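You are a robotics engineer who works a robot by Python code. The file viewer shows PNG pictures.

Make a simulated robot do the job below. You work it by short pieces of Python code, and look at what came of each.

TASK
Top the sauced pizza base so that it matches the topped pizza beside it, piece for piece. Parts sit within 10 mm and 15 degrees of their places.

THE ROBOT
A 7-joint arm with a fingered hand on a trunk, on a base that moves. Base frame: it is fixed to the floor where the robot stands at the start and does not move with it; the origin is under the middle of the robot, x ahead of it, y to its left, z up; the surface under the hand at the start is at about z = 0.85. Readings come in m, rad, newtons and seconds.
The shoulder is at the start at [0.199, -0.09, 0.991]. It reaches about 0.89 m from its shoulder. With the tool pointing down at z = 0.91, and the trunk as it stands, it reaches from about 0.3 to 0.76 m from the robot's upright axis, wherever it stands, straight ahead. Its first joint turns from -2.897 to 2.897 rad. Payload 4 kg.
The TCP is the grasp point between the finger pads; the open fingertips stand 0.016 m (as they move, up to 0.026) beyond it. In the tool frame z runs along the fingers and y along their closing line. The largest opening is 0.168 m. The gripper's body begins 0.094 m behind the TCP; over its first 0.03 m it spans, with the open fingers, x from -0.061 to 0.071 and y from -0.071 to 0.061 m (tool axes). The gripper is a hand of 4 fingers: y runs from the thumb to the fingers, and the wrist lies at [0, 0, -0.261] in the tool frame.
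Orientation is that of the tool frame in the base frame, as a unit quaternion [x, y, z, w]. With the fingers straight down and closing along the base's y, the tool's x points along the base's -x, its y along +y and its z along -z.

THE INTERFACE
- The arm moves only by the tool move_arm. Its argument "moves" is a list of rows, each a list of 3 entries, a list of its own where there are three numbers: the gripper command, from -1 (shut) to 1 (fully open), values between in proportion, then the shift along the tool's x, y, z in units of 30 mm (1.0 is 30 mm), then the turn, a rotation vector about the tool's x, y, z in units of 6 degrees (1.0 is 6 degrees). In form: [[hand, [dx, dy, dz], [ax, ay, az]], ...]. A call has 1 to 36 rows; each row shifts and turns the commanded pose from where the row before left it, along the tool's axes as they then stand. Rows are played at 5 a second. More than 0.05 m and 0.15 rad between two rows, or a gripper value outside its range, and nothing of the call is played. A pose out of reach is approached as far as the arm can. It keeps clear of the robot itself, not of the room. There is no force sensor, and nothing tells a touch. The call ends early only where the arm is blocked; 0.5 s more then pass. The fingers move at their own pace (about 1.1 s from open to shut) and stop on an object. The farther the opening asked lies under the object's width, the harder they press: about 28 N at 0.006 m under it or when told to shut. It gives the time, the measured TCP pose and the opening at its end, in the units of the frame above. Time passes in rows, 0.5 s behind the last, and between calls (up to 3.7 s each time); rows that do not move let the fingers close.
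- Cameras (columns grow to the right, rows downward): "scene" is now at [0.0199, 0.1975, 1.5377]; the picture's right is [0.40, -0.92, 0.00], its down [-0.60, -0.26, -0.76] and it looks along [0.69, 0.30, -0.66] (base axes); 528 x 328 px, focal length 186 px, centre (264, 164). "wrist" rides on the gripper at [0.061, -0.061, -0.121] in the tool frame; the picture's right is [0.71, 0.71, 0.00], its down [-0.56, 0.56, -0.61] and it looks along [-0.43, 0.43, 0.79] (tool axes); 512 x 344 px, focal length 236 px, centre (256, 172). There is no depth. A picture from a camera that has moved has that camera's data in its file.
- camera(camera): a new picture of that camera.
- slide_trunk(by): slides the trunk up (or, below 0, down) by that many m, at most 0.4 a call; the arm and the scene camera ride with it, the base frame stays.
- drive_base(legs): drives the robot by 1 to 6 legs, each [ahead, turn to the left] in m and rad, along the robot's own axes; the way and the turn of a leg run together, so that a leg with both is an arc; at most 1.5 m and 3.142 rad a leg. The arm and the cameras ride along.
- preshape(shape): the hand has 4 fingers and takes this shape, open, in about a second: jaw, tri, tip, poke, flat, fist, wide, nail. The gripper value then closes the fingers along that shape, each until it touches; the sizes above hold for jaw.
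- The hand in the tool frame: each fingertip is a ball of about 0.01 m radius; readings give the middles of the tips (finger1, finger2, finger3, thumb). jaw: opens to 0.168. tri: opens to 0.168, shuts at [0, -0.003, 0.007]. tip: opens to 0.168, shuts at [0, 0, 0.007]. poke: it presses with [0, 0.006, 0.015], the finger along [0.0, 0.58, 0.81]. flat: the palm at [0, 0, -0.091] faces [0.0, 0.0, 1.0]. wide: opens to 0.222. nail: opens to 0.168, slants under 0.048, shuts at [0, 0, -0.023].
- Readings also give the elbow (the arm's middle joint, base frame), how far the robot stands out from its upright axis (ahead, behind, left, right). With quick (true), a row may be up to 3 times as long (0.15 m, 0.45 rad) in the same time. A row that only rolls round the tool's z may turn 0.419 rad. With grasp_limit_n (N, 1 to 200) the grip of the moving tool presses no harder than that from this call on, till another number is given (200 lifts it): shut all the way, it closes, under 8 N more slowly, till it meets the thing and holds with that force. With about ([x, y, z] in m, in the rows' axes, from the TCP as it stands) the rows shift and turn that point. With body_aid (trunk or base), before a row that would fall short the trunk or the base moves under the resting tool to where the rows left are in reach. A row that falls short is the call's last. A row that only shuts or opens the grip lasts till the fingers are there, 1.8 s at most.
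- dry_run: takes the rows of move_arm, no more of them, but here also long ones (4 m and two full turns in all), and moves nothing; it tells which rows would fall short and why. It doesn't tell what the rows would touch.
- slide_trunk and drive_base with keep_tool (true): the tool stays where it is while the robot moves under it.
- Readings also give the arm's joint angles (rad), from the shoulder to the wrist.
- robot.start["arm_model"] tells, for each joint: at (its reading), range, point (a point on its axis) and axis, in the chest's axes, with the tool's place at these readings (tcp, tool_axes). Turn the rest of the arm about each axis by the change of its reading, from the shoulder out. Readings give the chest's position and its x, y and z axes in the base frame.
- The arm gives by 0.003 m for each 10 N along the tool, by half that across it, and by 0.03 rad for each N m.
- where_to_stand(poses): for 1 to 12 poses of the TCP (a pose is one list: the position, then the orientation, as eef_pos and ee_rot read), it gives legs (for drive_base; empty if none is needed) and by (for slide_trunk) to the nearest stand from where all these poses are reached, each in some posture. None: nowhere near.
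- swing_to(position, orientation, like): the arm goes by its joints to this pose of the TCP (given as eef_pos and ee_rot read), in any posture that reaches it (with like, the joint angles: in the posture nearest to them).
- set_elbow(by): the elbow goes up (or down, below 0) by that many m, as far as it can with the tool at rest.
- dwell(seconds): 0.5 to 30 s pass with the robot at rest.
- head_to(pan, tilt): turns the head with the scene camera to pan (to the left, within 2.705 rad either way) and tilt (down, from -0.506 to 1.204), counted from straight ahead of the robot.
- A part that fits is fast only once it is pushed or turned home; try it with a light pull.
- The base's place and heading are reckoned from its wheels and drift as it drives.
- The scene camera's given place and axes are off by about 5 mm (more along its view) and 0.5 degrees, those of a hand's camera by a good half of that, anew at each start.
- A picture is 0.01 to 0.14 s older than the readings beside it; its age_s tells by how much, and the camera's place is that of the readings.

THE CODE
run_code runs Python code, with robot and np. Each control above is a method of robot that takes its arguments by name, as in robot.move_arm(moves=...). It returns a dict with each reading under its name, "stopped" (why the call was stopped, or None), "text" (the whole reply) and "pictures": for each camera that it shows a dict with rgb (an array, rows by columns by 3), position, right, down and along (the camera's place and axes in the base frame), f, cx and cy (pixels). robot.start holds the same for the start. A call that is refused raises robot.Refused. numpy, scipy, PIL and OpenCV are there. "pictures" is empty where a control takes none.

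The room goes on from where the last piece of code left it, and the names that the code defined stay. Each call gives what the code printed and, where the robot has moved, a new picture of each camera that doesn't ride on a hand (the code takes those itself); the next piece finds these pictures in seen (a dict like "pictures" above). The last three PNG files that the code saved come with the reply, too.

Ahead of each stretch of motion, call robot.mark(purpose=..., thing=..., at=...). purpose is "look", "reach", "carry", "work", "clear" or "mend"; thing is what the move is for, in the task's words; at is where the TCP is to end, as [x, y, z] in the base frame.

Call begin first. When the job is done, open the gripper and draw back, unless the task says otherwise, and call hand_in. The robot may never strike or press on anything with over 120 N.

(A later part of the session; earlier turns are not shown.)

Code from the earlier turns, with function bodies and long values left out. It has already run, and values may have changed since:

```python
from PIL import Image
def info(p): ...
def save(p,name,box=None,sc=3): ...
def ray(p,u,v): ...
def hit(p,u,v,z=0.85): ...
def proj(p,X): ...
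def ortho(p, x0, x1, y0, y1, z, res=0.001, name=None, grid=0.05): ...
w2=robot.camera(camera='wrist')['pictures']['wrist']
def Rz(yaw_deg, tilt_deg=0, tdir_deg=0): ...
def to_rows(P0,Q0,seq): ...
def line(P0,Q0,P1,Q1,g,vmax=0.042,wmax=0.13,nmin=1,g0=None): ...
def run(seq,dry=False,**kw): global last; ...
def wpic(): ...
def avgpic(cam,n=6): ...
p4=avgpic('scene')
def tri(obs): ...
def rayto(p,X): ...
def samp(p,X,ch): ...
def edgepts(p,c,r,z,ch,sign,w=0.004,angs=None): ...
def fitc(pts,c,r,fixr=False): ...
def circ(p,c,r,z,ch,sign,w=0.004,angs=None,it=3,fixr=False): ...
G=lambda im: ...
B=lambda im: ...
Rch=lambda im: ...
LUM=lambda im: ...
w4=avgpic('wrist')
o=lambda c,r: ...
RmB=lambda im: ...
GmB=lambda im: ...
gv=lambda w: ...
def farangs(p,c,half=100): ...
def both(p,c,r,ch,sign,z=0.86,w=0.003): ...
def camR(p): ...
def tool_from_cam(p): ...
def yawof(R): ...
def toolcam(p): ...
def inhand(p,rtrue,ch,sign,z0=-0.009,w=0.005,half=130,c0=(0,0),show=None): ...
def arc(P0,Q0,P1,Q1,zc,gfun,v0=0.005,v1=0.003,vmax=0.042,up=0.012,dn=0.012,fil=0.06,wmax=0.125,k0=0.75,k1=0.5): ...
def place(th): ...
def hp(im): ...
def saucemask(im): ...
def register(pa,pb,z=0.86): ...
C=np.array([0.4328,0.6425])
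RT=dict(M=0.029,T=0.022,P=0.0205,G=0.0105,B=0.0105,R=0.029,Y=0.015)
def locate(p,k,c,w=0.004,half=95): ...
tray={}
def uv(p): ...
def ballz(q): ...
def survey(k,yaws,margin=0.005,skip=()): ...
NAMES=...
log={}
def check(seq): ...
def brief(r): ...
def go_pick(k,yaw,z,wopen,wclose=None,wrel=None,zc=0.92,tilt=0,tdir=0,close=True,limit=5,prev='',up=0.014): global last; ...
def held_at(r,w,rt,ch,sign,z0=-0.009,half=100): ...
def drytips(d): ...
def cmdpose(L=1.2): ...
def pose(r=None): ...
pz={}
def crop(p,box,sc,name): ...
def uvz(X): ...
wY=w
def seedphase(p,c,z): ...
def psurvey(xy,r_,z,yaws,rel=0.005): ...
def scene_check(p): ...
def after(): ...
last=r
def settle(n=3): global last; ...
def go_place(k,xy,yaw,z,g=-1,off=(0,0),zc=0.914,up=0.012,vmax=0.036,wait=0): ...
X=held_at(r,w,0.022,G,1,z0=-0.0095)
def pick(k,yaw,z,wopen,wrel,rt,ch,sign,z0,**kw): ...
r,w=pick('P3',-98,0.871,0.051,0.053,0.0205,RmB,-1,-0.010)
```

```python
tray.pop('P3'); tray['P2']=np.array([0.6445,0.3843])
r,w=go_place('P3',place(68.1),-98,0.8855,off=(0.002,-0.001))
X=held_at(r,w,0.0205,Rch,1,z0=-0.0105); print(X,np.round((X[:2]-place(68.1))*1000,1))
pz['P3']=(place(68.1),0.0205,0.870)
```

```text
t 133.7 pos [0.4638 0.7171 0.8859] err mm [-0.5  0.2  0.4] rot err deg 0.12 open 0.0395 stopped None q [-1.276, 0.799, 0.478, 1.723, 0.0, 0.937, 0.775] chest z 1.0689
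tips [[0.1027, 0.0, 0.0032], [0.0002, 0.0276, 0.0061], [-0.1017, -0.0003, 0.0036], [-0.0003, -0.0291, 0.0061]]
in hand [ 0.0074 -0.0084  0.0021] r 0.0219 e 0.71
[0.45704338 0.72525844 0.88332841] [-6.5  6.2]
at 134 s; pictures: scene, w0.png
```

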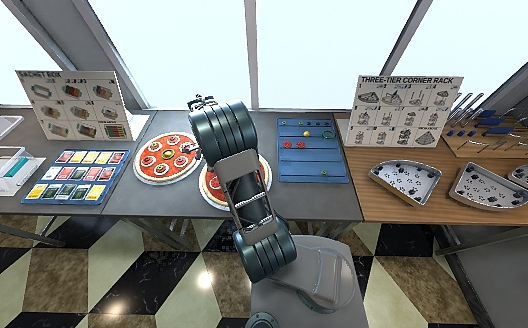

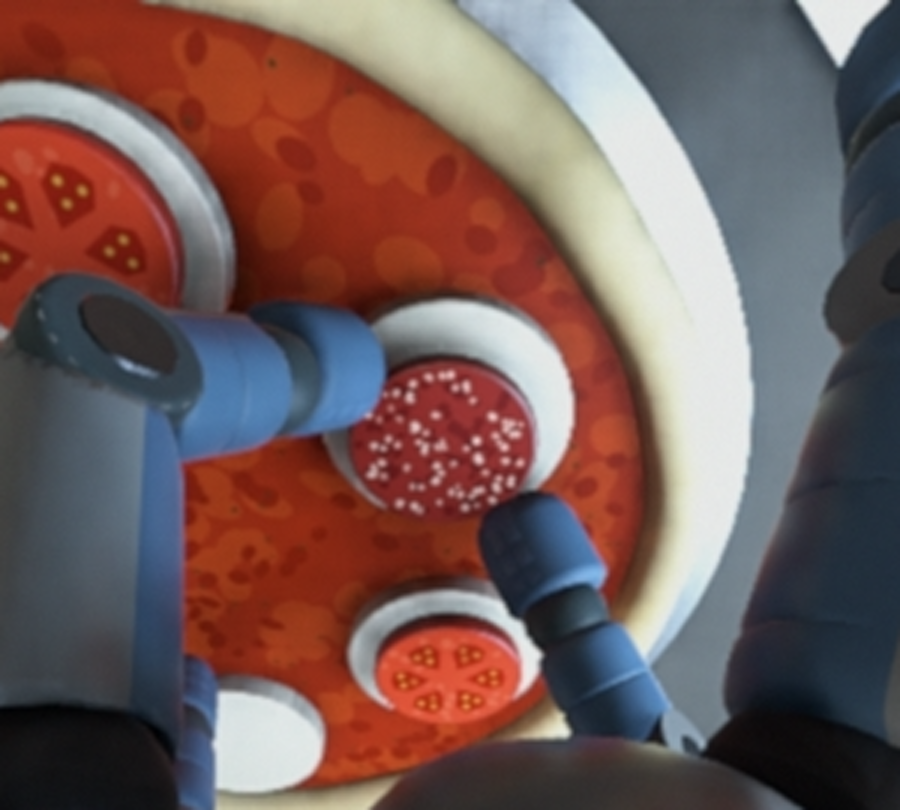

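```python
r,w=pick('P2',-96,0.871,0.051,0.051,0.0205,RmB,-1,-0.010)
print(locate(w,'P1',tray['P1'],half=80),tray['P1'])
```

```text
t 138.8 pos [0.6456 0.3851 0.8721] err mm [1.1 0.8 1.1] rot err deg 0.30 open 0.0406 stopped None q [-0.721, 1.011, 0.579, 1.611, -0.005, 0.949, -0.019] chest z 1.0696
tips [[0.1235, 0.0006, -0.0117], [-0.0002, 0.0299, 0.0073], [-0.1244, 0.0001, -0.0132], [-0.0007, -0.0278, 0.0051]]
139.3 [0.6458, 0.3851, 0.8718] 0.04 [[0.1196, 0.0009, -0.008], [0.0, 0.0288, 0.0056], [-0.1187, -0.0001, -0.008], [-0.0007, -0.0278, 0.0051]]
139.8 [0.6458, 0.385, 0.8721] 0.0387 [[0.1094, 0.0001, -0.0021], [-0.0001, 0.028, 0.0067], [-0.1091, 0.0, -0.0017], [-0.0007, -0.0278, 0.0051]]
(array([ 0.0009, -0.0003,  0.0094]), array([ 0.0006, -0.    ,  0.01  ]), np.float64(0.0206), np.float64(0.1))
noise 1.0651711940610957
(array([0.6372, 0.4478]), 1.0) [0.6372 0.4469]
at 140 s; pictures: scene, w0.png, o0.png
```

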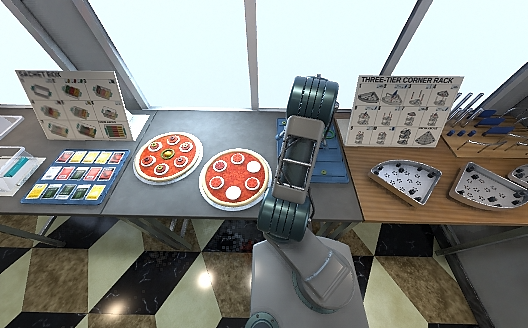

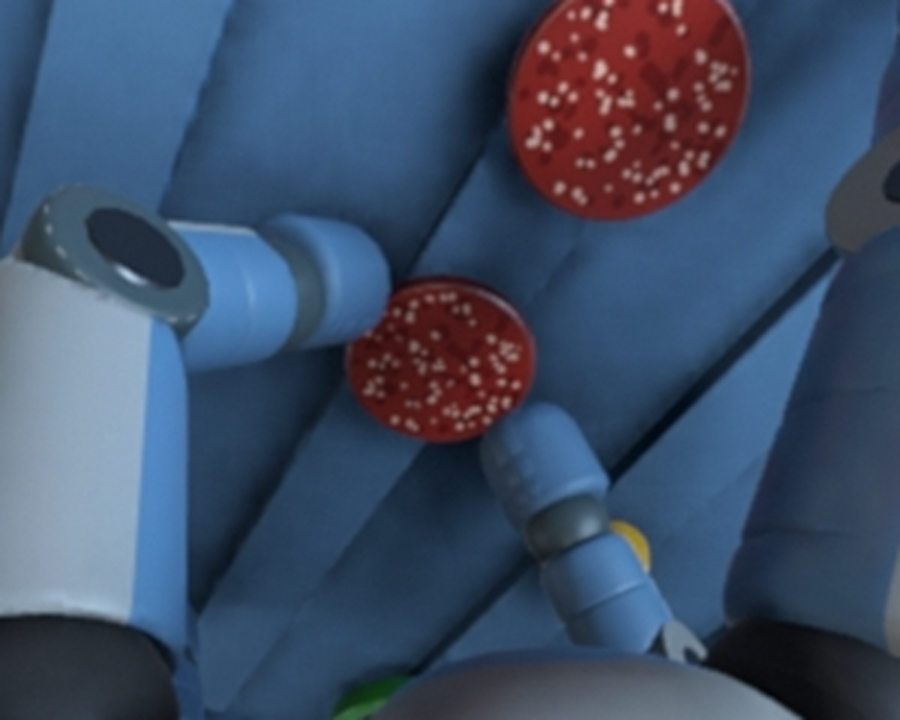

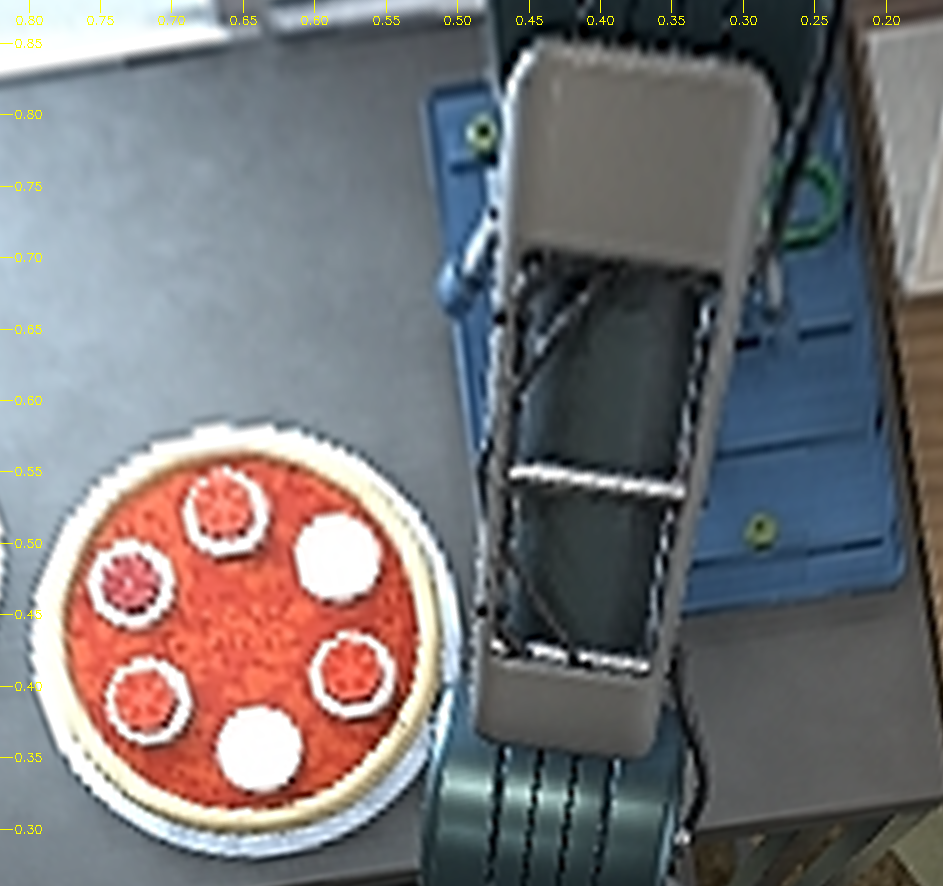

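```python
tray.pop('P2'); tray['P1']=np.array([0.6372,0.4472])
r,w=go_place('P2',place(188.1),-94,0.8855,off=(0.0006,0))
pz['P2']=(place(188.1),0.0205,0.870)
```

```text
t 144.0 pos [0.3512 0.6297 0.8863] err mm [ 0.1 -0.6  0.8] rot err deg 0.16 open 0.0385 stopped None q [-1.477, 1.084, 0.108, 2.26, -0.003, 0.771, 0.623] chest z 1.0701
tips [[0.1021, 0.0, 0.0035], [0.0003, 0.0277, 0.0055], [-0.1016, 0.0001, 0.0013], [-0.0002, -0.0274, 0.0071]]
at 144 s; pictures: scene, w0.png
```

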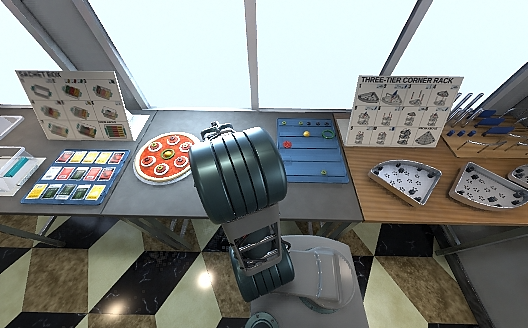

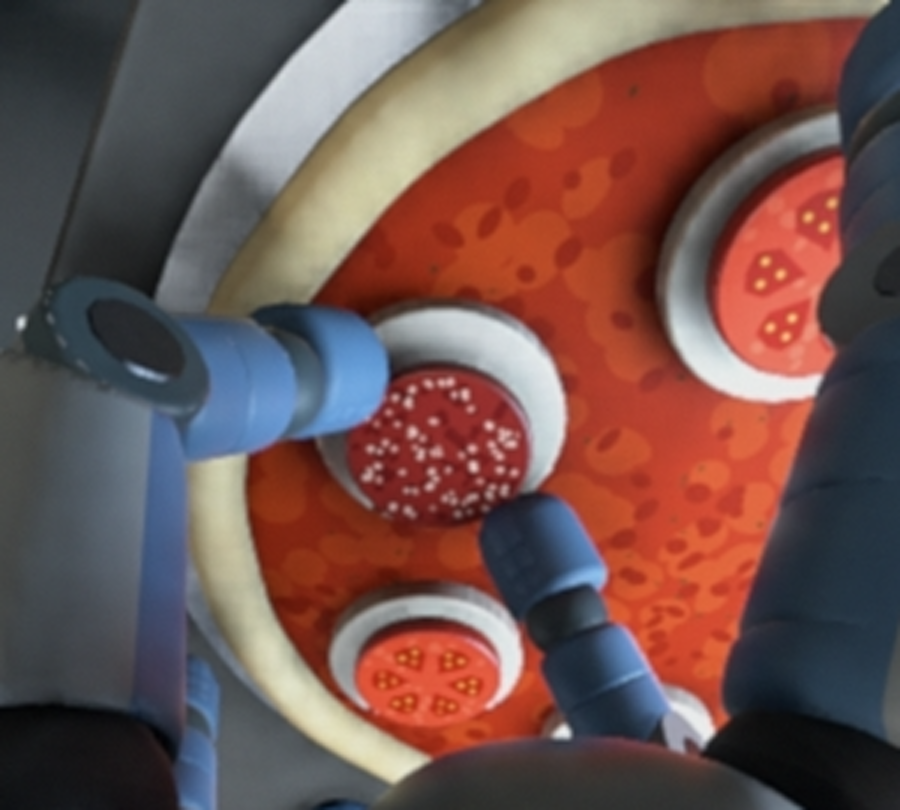

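```python
r,w=pick('P1',-86,0.871,0.051,0.051,0.0205,RmB,-1,-0.010)
ortho(w,0.60,0.86,0.22,0.52,0.86,0.0003,'o1.png',grid=0.02);
```

```text
t 148.8 pos [0.6365 0.4482 0.87  ] err mm [-0.7  1.  -1. ] rot err deg 0.26 open 0.0385 stopped None q [-0.801, 0.958, 0.578, 1.618, 0.005, 0.948, -0.072] chest z 1.0718
tips [[0.1234, 0.0001, -0.0124], [0.0004, 0.0299, 0.0079], [-0.1238, -0.0002, -0.0129], [-0.0002, -0.0274, 0.0071]]
149.3 [0.6353, 0.4474, 0.8712] 0.0402 [[0.1179, -0.0004, -0.0076], [0.0007, 0.0289, 0.006], [-0.1175, -0.0007, -0.0085], [-0.0003, -0.0275, 0.0062]]
149.8 [0.6353, 0.4475, 0.8712] 0.0408 [[0.1095, -0.0001, -0.0014], [0.0007, 0.0289, 0.006], [-0.1084, -0.0004, -0.0021], [-0.0003, -0.0275, 0.0062]]
(array([ 0.0011, -0.0001,  0.0087]), array([0.0005, 0.0005, 0.01  ]), np.float64(0.0207), np.float64(0.08))
noise 1.0672440365230684
at 150 s; pictures: scene, w0.png, o0.png, o1.png
```

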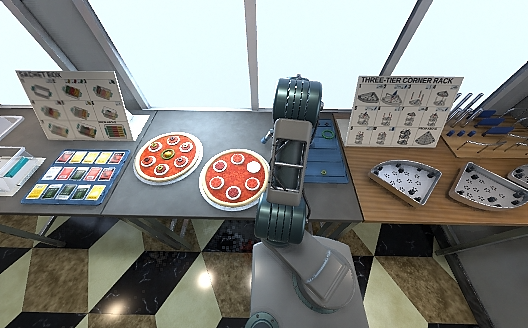

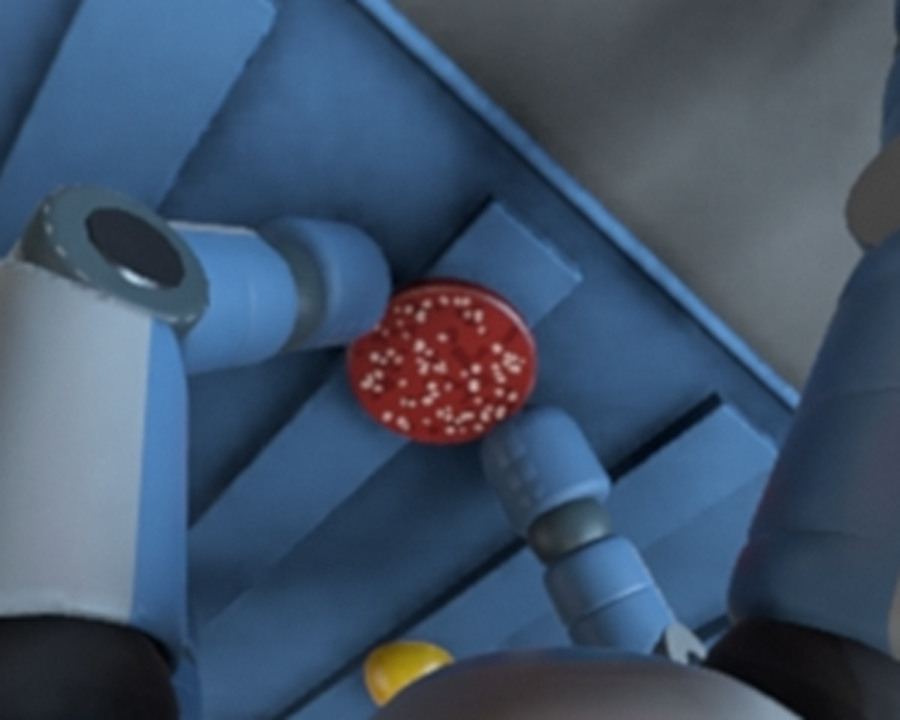

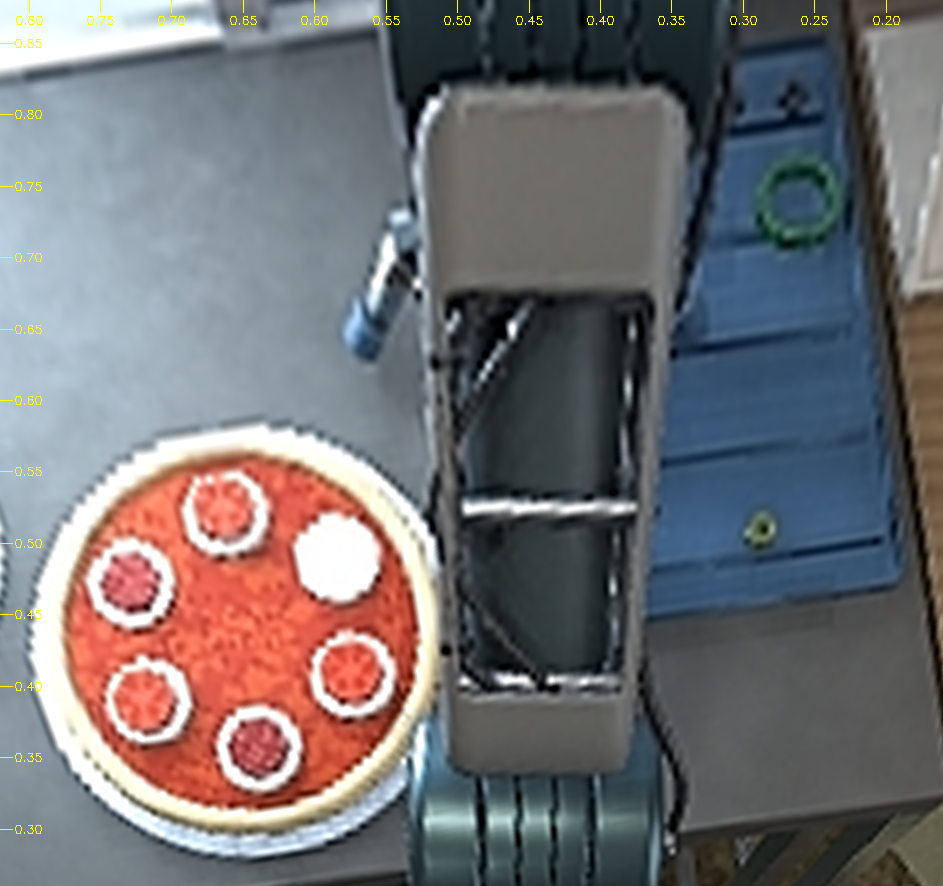

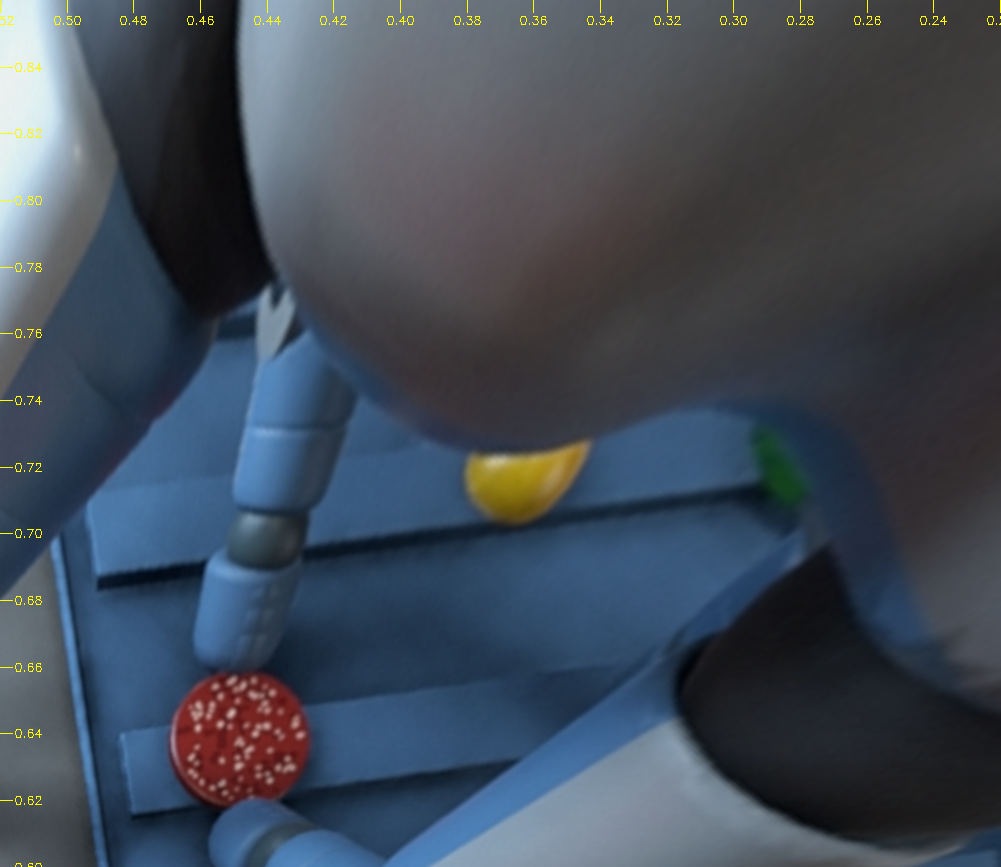

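```python
tray.pop('P1')
r,w=go_place('P1',place(308.1),-86,0.8855,off=(0.0006,0.0003))
pz['P1']=(place(308.1),0.0205,0.870)
for n,p_ in (('wY',wY),('w4',w4),('w2',w2),('P1',log['P1pick'][1])):
    c=np.array([0.7175,0.3605]); a=farangs(p_,c,80)+180
    print(n,circ(p_,c,0.015,0.857,RmB,-1,0.004,a,it=4))
    # far reach of the outline along the view
    cam=np.array(p_['position']); e=(c-cam[:2]); D=np.linalg.norm(e); e/=D
    s=np.arange(0.005,0.04,0.0002); v=samp(p_,np.c_[c+np.outer(s,e),np.full(len(s),0.857)],RmB); far=s[np.gradient(v).argmin()]
    tn=D/(cam[2]-0.857); print('  far',round(far,4),'tan',round(tn,2),'hemisphere would give',round(0.015*np.hypot(1,tn),4))
print(tray['Y'])
```

```text
t 152.8 pos [0.4819 0.5774 0.8847] err mm [-1.5  0.4 -0.8] rot err deg 0.26 open 0.0406 stopped None q [-1.196, 1.049, 0.295, 2.005, 0.003, 0.843, 0.232] chest z 1.0702
tips [[0.1021, -0.0001, 0.0029], [0.0007, 0.0289, 0.006], [-0.1023, -0.0002, 0.0025], [-0.0003, -0.0275, 0.0062]]
wY (array([0.722 , 0.3609, 0.0149]), np.float64(0.09))
  far 0.0248 tan 1.05 hemisphere would give 0.0218
w4 (array([0.7183, 0.3586, 0.0139]), np.float64(0.29))
  far 0.023 tan 1.0 hemisphere would give 0.0213
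w2 (array([0.7204, 0.3596, 0.0145]), np.float64(0.1))
  far 0.0272 tan 1.14 hemisphere would give 0.0227
P1 (array([0.7212, 0.3626, 0.0146]), np.float64(0.25))
  far 0.014 tan 1.52 hemisphere would give 0.0272
[0.7175 0.3587]
at 153 s; pictures: scene, w0.png
```

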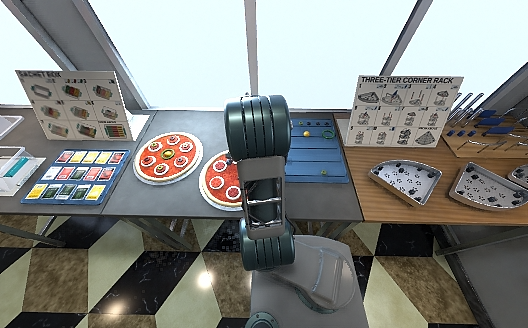

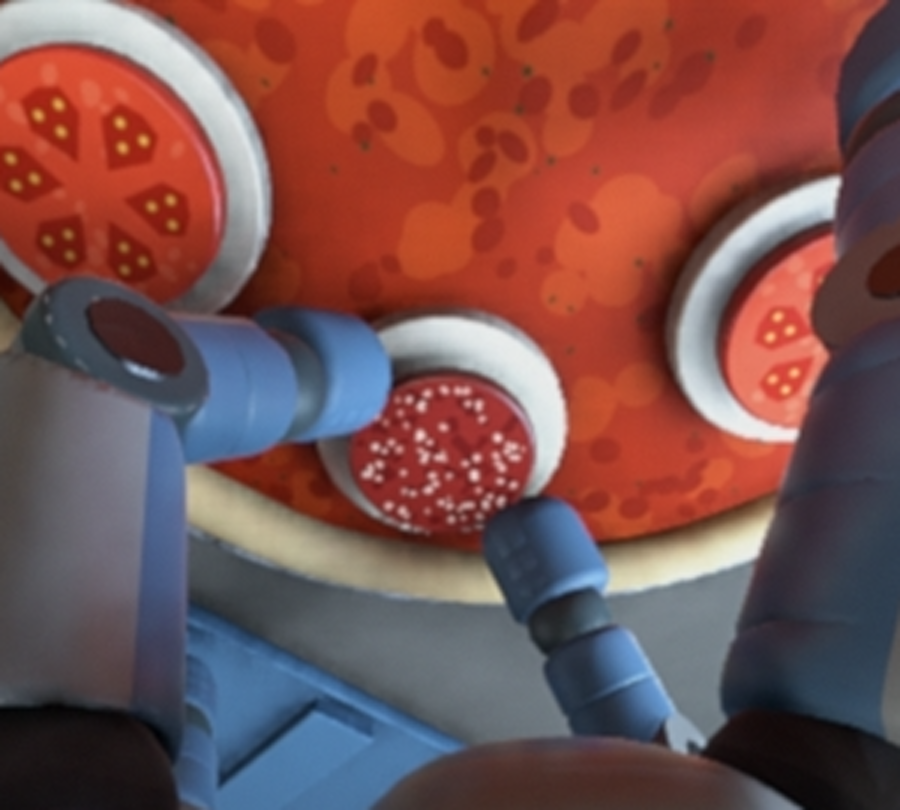

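```python
tray['Y']=np.array([0.7205,0.3603]); RT['Y']=0.0146
survey('Y',[-114,-110,-106]); psurvey(C,0.0146,0.878,[-88,-82,-76])
r,w=pick('Y',-110,0.8713,0.040,0.051,0.0146,RmB,-1,-0.0125)
q=toolcam(w); print(circ(q,(0,0),0.0146,-0.0143,RmB,-1,0.004,np.arange(30-60,30+61,4)+15,it=4))
save(w,'w0.png',None,2.5); ortho(w,0.62,0.88,0.22,0.52,0.862,0.0003,'o1.png',grid=0.02);
```

```text
Y
   -114: z0.8729 tip 23 B1 side -3 G2
   -110: z0.8725 tip 22 B1 side 2 G2
   -106: z0.8721 tip 22 B1 side 3 R
-88 tips 15.8 M3 side 5.4 M1
-82 tips 15.6 M3 side 7.8 crust
-76 tips 15.8 M3 side 5.6 M2
t 157.5 pos [0.7204 0.3597 0.873 ] err mm [-0.1 -0.6  1.7] rot err deg 0.23 open 0.0244 stopped None q [-0.548, 0.826, 0.78, 1.262, 0.009, 1.094, 0.223] chest z 1.0699
tips [[0.1245, -0.0002, -0.0131], [0.0002, 0.0223, 0.0069], [-0.1237, 0.0004, -0.0131], [0.0003, -0.0218, 0.007]]
158.0 [0.7202, 0.3598, 0.8725] 0.0248 [[0.1208, 0.0001, -0.0088], [-0.0002, 0.0221, 0.0063], [-0.1209, -0.0003, -0.0098], [0.0005, -0.0201, 0.0059]]
158.5 [0.7201, 0.3598, 0.8725] 0.0251 [[0.1104, 0.0003, -0.0021], [-0.0002, 0.0221, 0.0063], [-0.1092, 0.0005, -0.0013], [0.0005, -0.0201, 0.0059]]
(array([-0.0004,  0.0026,  0.0125]), array([-0.0004,  0.0026,  0.0125]), np.float64(0.0146), np.float64(0.19))
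noise 1.066521912921543
(array([0.0053, 0.0011, 0.0108]), np.float64(0.2))
at 159 s; pictures: scene, o0.png, w0.png, o1.png
```

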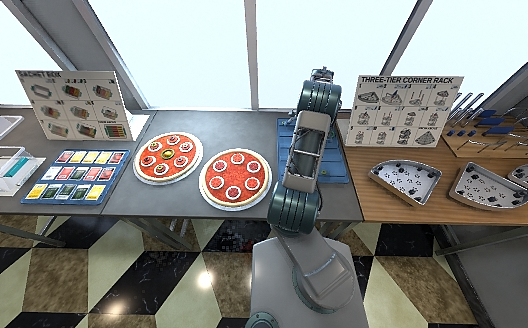

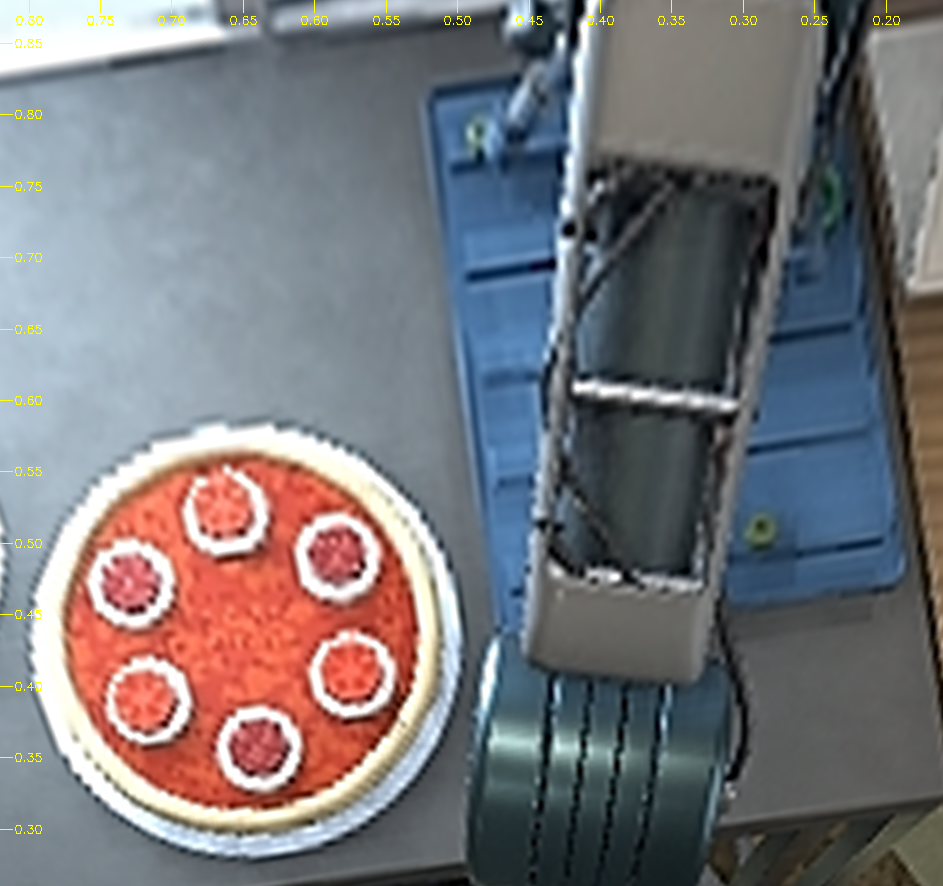

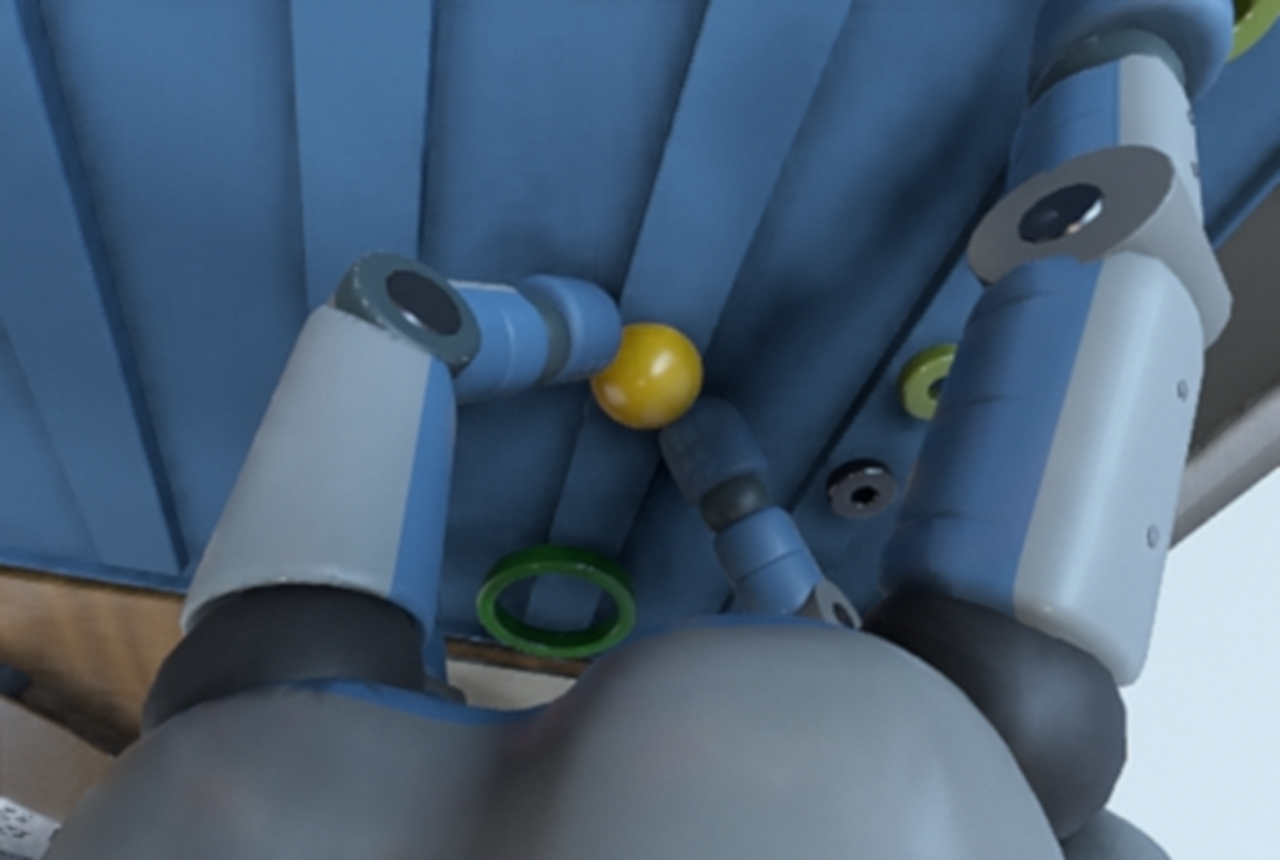

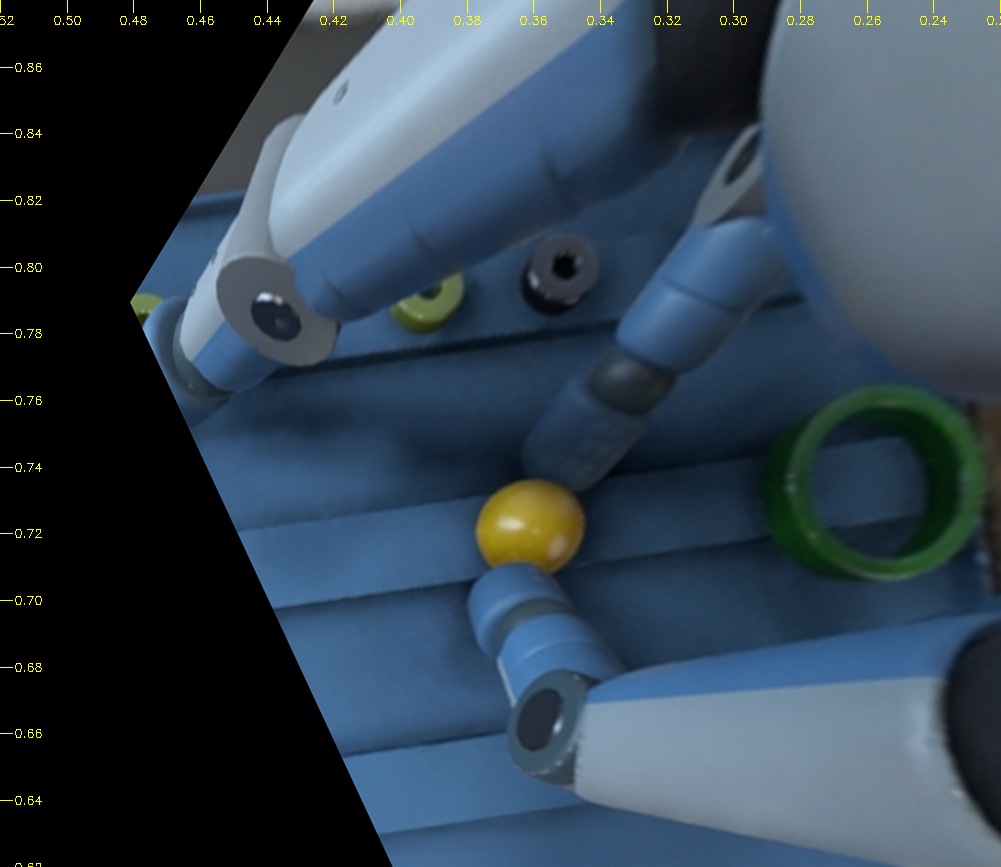

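```python
wYp=w; tray.pop('Y')
r,w=go_place('Y',C,-83,0.878,off=(0.0012,0.001),zc=0.918)
pz['Y']=(C,0.012,0.873)
p=avgpic('scene',4); ortho(p,0.42,0.88,0.16,0.56,0.86,0.0005,'o1.png');
for k in ['G1','G2','G3','B1','B2','B3','R']:
    ch=(LUM,1) if k[0]=='B' else (GmB,-1)
    c=tray[k]+[0.008,0.005]
    print(k,circ(p,c,RT[k[0]],0.86,*ch,0.005,it=3,fixr=True)[0][:2],circ(p4,c,RT[k[0]],0.86,*ch,0.005,it=3,fixr=True)[0][:2],tray[k])
```

```text
t 162.6 pos [0.4318 0.6407 0.8791] err mm [-0.2 -0.5  1.1] rot err deg 0.37 open 0.026 stopped None q [-1.335, 0.997, 0.305, 2.023, 0.002, 0.815, 0.377] chest z 1.0707
tips [[0.1112, 0.0005, -0.0034], [-0.0002, 0.0229, 0.0061], [-0.1108, 0.0003, -0.0032], [-0.0005, -0.0213, 0.0057]]
noise 1.0665983254432407
G1 [0.5097 0.2868] [0.5092 0.2867] [0.5052 0.2816]
G2 [0.7872 0.4823] [0.7875 0.4817] [0.7787 0.475 ]
G3 [0.799  0.3966] [0.7987 0.3972] [0.7901 0.3906]
B1 [0.8035 0.3574] [0.8033 0.3571] [0.7896 0.3507]
B2 [0.8092 0.3097] [0.8093 0.3096] [0.7968 0.3052]
B3 [0.813  0.2636] [0.813  0.2637] [0.8025 0.2623]
R [0.7414 0.2611] [0.7415 0.2611] [0.7338 0.256 ]
at 163 s; pictures: scene, w0.png, o1.png
```

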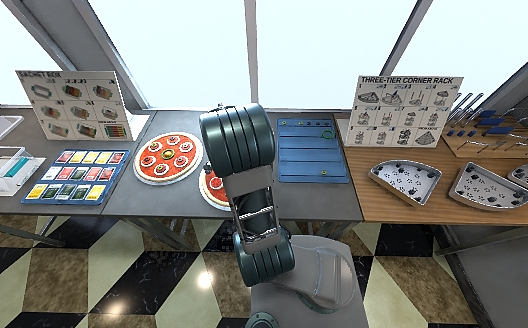

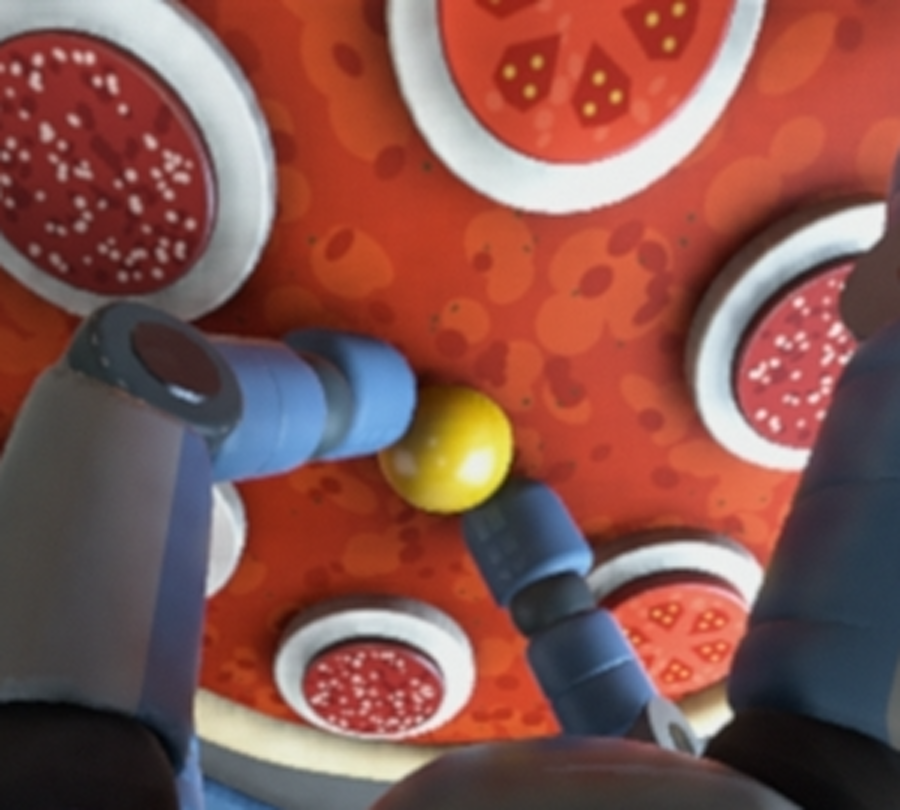

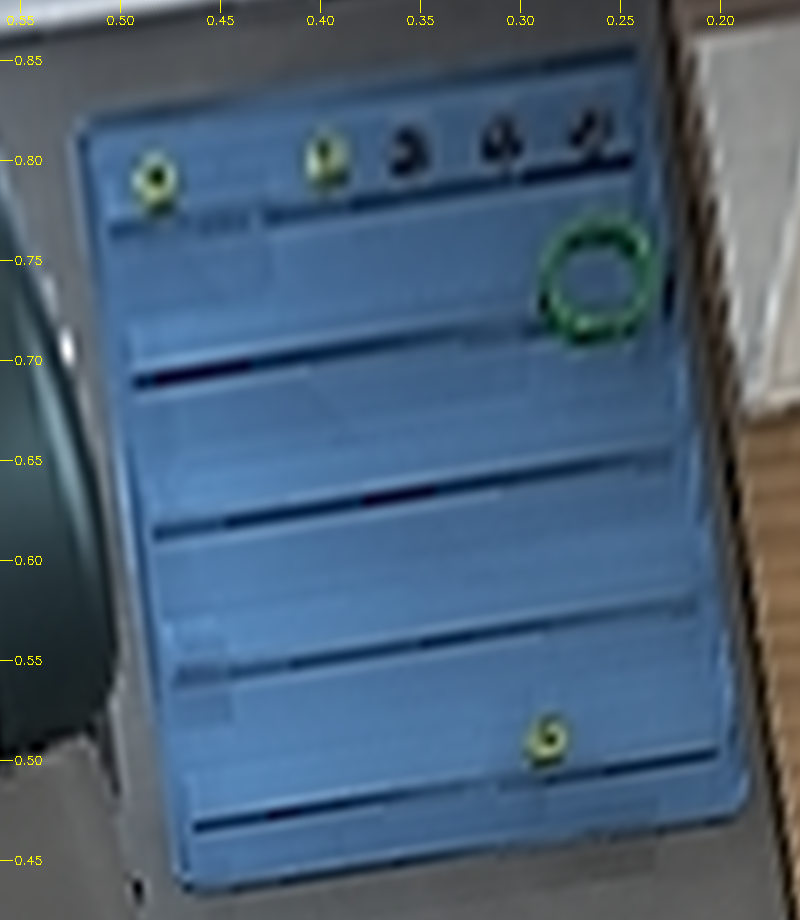

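```python
r,w=pick('G1',-82,0.8736,0.031,0.038,0.0105,GmB,-1,-0.0105,up=0.018,zc=0.92)
```

```text
t 168.1 pos [0.5038 0.2822 0.8738] err mm [-1.4  0.6  0.2] rot err deg 0.29 open 0.0179 stopped None q [-0.764, 1.435, 0.271, 2.1, -0.002, 0.768, -0.649] chest z 1.072
tips [[0.1176, -0.0002, -0.0097], [0.0001, 0.0185, 0.0067], [-0.1186, 0.0, -0.0087], [-0.0002, -0.017, 0.006]]
168.6 [0.5038, 0.2822, 0.8738] 0.0176 [[0.1112, -0.0002, -0.0018], [0.0001, 0.0185, 0.0067], [-0.1099, 0.0, -0.0027], [-0.0002, -0.017, 0.006]]
(array([-0.0002,  0.002 ,  0.0118]), array([0.0004, 0.0014, 0.0105]), np.float64(0.0104), np.float64(0.19))
noise 1.0691778537551813
at 169 s; pictures: scene, w0.png, o0.png
```

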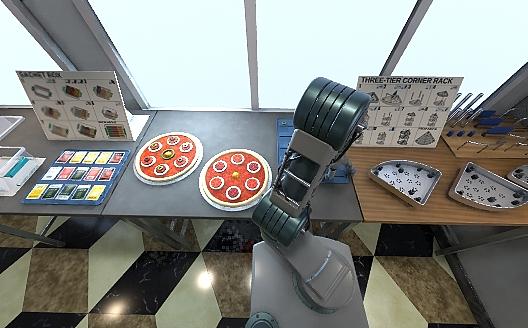

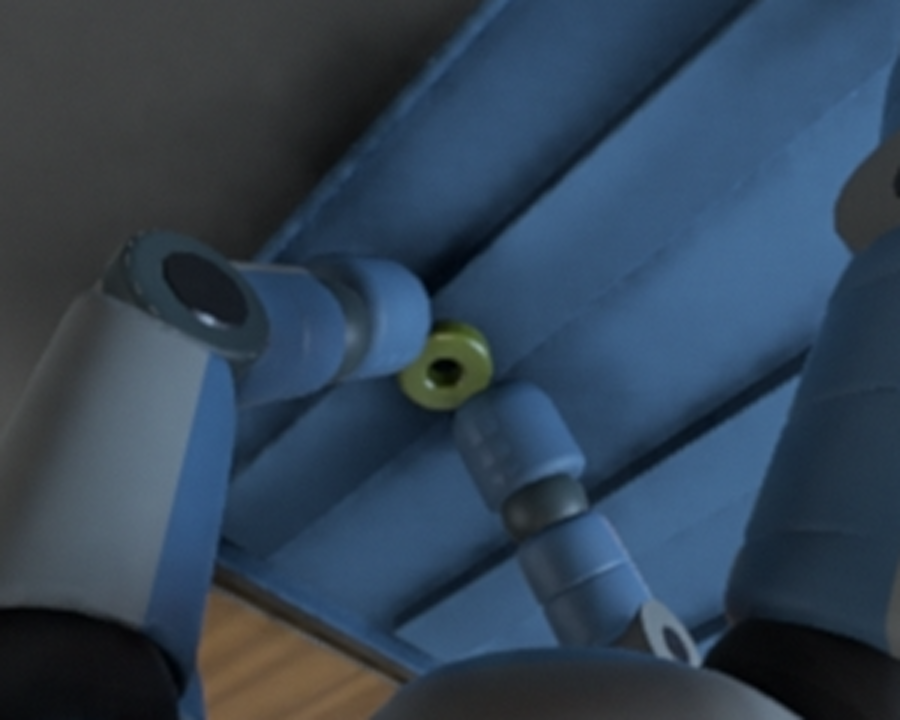

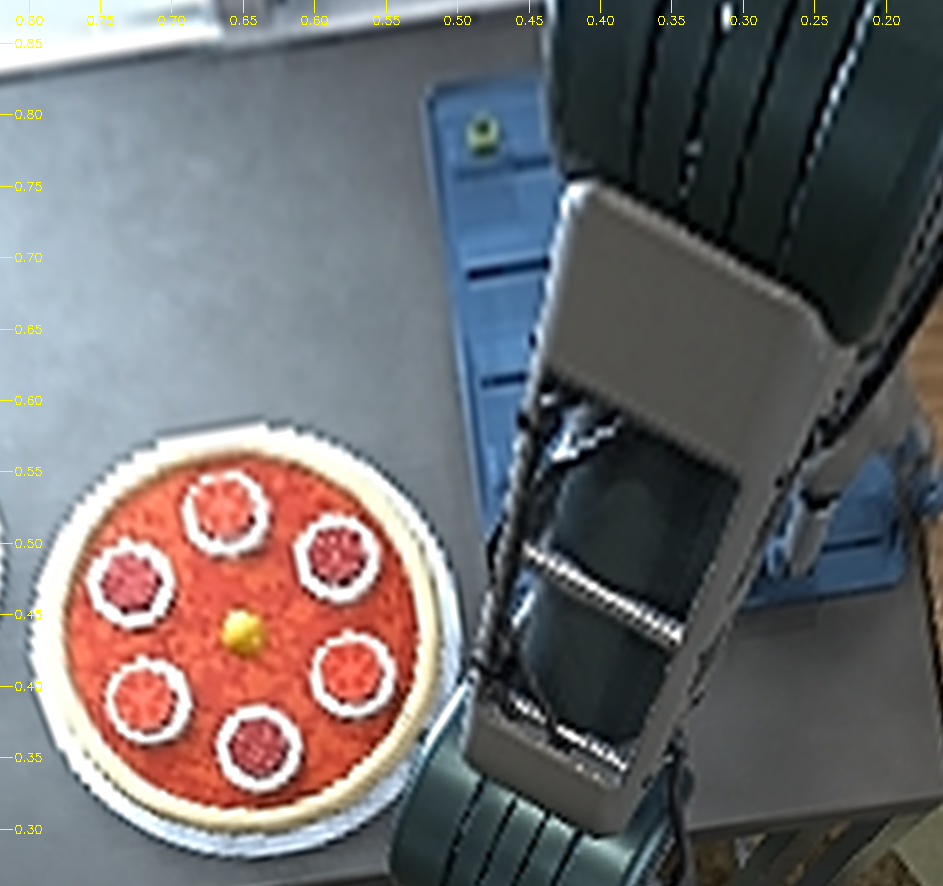

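```python
tray.pop('G1')
r,w=go_place('G1',place(188.1),-84,0.8895,off=(0.0004,0.0014),zc=0.916)
print(inhand(w,0.0105,G,-1,z0=-0.0105,w=0.003,half=100))
pz['G1']=(place(188.1),0.0105,0.876)
# far row from several pictures
wM6=log['M6pick'][1]
im=[ortho(p_,0.76,0.83,0.23,0.50,0.863,0.0002) for p_ in (w4,w2,wYp)]
Image.fromarray(np.vstack(im)).save('o0.png')
```

```text
t 172.8 pos [0.3509 0.6328 0.8908] err mm [1.1 2.5 1.3] rot err deg 0.00 open 0.0166 stopped None q [-1.485, 1.082, 0.101, 2.25, 0.003, 0.791, 0.456] chest z 1.0699
tips [[0.111, 0.0002, -0.0023], [0.0003, 0.0194, 0.0076], [-0.1109, 0.0002, -0.0029], [0.0008, -0.0159, 0.0074]]
(array([0.0002, 0.0018, 0.0118]), array([0.0008, 0.0012, 0.0105]), np.float64(0.0104), np.float64(0.1))
at 173 s; pictures: scene, w0.png, o0.png
```

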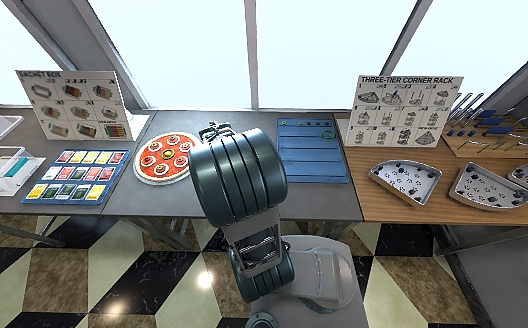

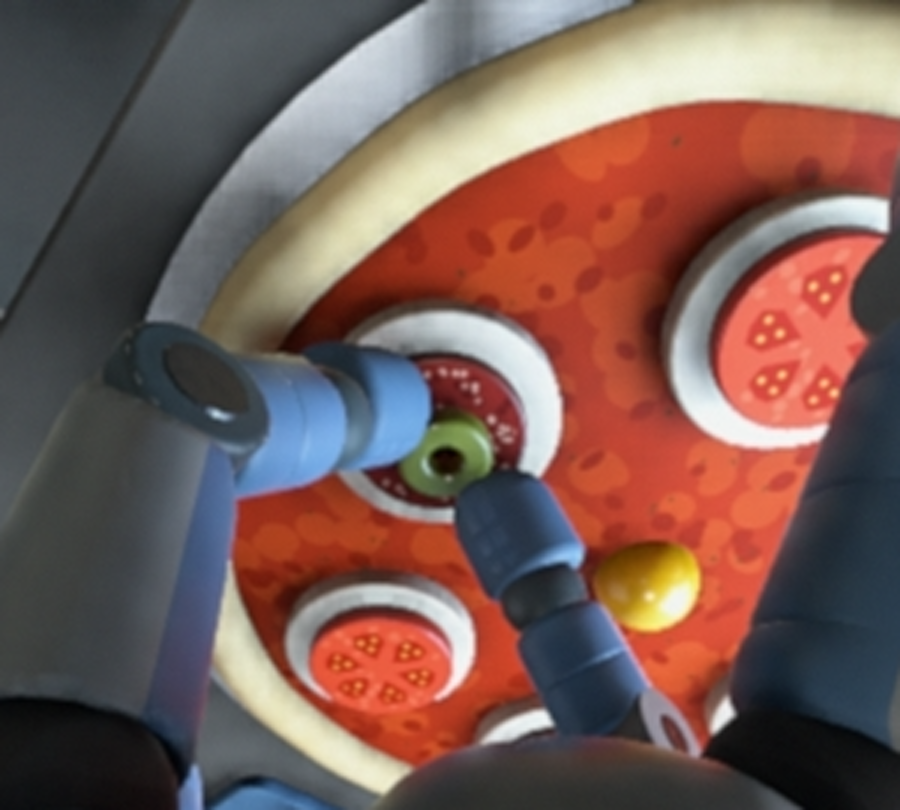

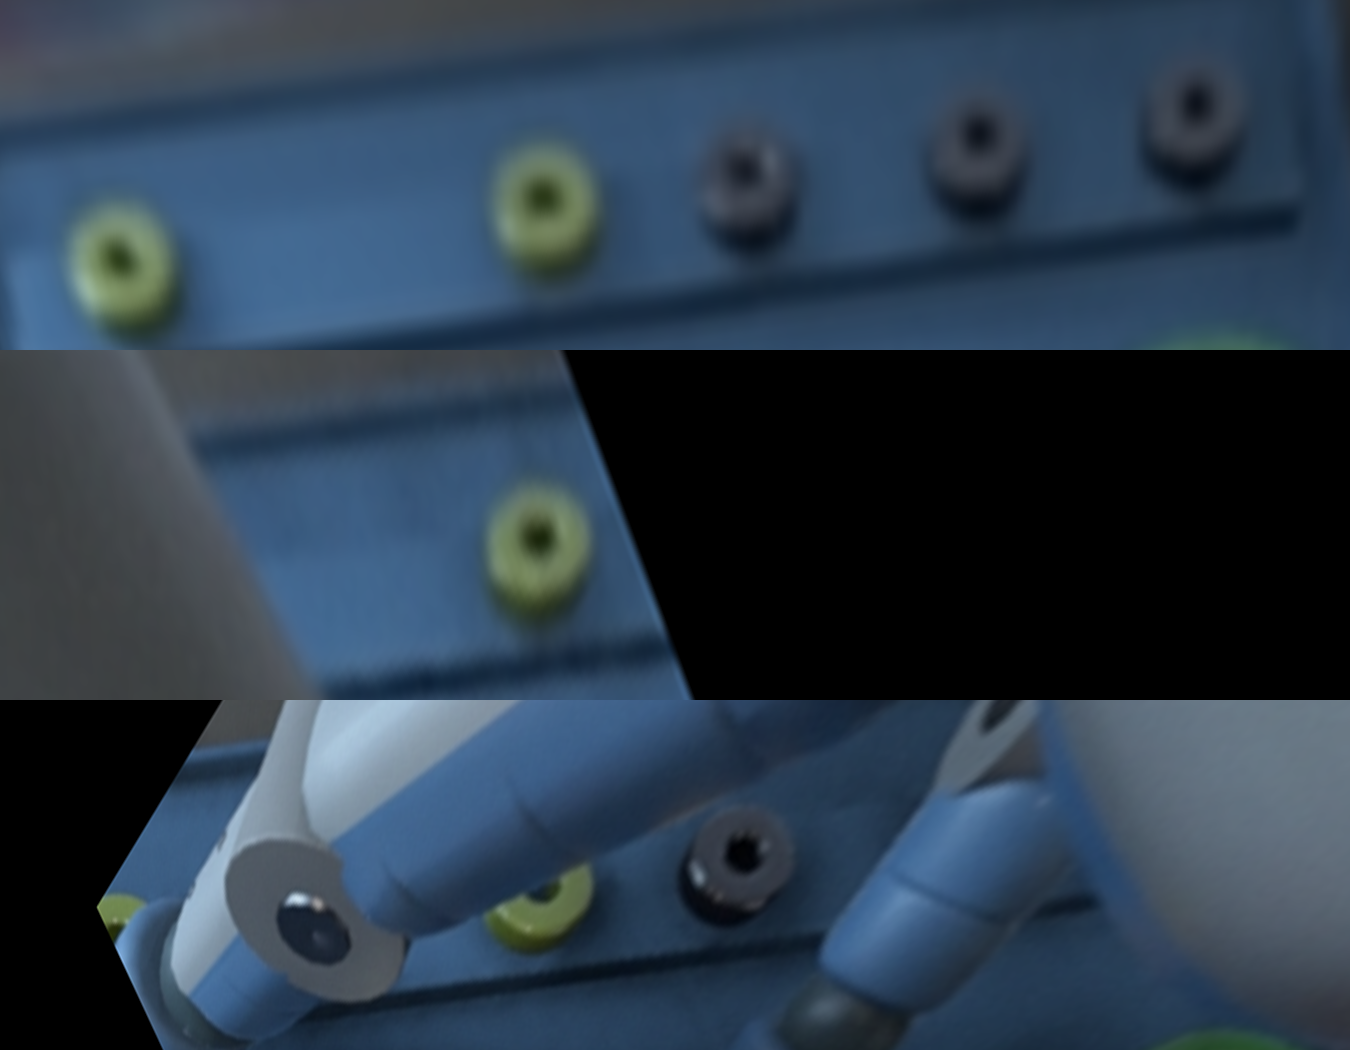

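```python
tray.update(G2=np.array([0.7812,0.4765]),G3=np.array([0.7933,0.3918]),B1=np.array([0.7992,0.3514]),B2=np.array([0.806,0.3045]),B3=np.array([0.8124,0.261]))
ribs=[0.540,0.615,0.690,0.765,0.840]
def ballz(q):
    u,v=uv(q); z=0.8528+0.010
    ds=[max(0,abs(u-x)-0.0125) for x in ribs]+[max(0,u-0.499),max(0,0.878-u),max(0,v-0.116),max(0,0.390-v)]
    d=min(ds)
    return max(z,0.8568+np.sqrt(max(0,0.01**2-d*d))) if d<0.01 else z
for n,p_ in (('wYp',wYp),('T3',log['T3pick'][1]),('w4',w4)):
    c=np.array([0.735,0.256]); print(n,circ(p_,c,0.029,0.8635,GmB,-1,0.004,farangs(p_,c,100),it=4), 'near/bottom',circ(p_,c,0.029,0.857,GmB,-1,0.004,farangs(p_,c,80)+180,it=4,fixr=True))
wt=log['T3pick'][1]; print('card corner',uvz(hit(wt,234,212,0.856)), 'foot edge',uvz(hit(wt,298,228,0.856)))
for z in (0.87,0.885,0.90,0.92): print(uvz(hit(wt,249,253,z)))
wp=log['P3pick'][1]; print('card corner',uvz(hit(wp,110+262/3,30+654/3,0.856)))
tray['R']=np.array([0.735,0.2563])
survey('R',[-56,-52,-48,-44,-40]); psurvey(C,0.029,0.878,[-34,-30,-26,-22,-18],rel=0.0035)
```

```text
wYp (array([0.7348, 0.2558, 0.0286]), np.float64(0.2)) near/bottom (array([0.735 , 0.2565, 0.029 ]), np.float64(0.41))
T3 (array([0.7411, 0.2443, 0.0154]), np.float64(0.58)) near/bottom (array([0.733 , 0.2564, 0.029 ]), np.float64(0.1))
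w4 (array([0.7324, 0.2564, 0.0291]), np.float64(0.2)) near/bottom (array([0.7342, 0.2566, 0.029 ]), np.float64(0.3))
card corner [0.697 0.088 0.856] foot edge [0.757 0.093 0.856]
[0.724 0.059 0.87 ]
[0.715 0.08  0.885]
[0.706 0.101 0.9  ]
[0.694 0.129 0.92 ]
card corner [0.695 0.088 0.856]
R
   -56: z0.8698 tip 23 B2 side 71 B3
   -52: z0.8698 tip 23 B2 side 66 B3
   -48: z0.8698 tip 24 B2 side 61 B3
   -44: z0.8698 tip 25 B2 side 55 B3
   -40: z0.8719 tip 26 B2 side 50 B3
-34 tips 4.6 M1 side -1.1 M2
-30 tips 3.6 M1 side 3.0 M2
-26 tips 3.1 M1 side 7.8 crust
-22 tips 2.9 M1 side 7.8 crust
-18 tips 3.0 M1 side 7.8 crust
at 173 s; pictures: none, as the robot has not moved
```

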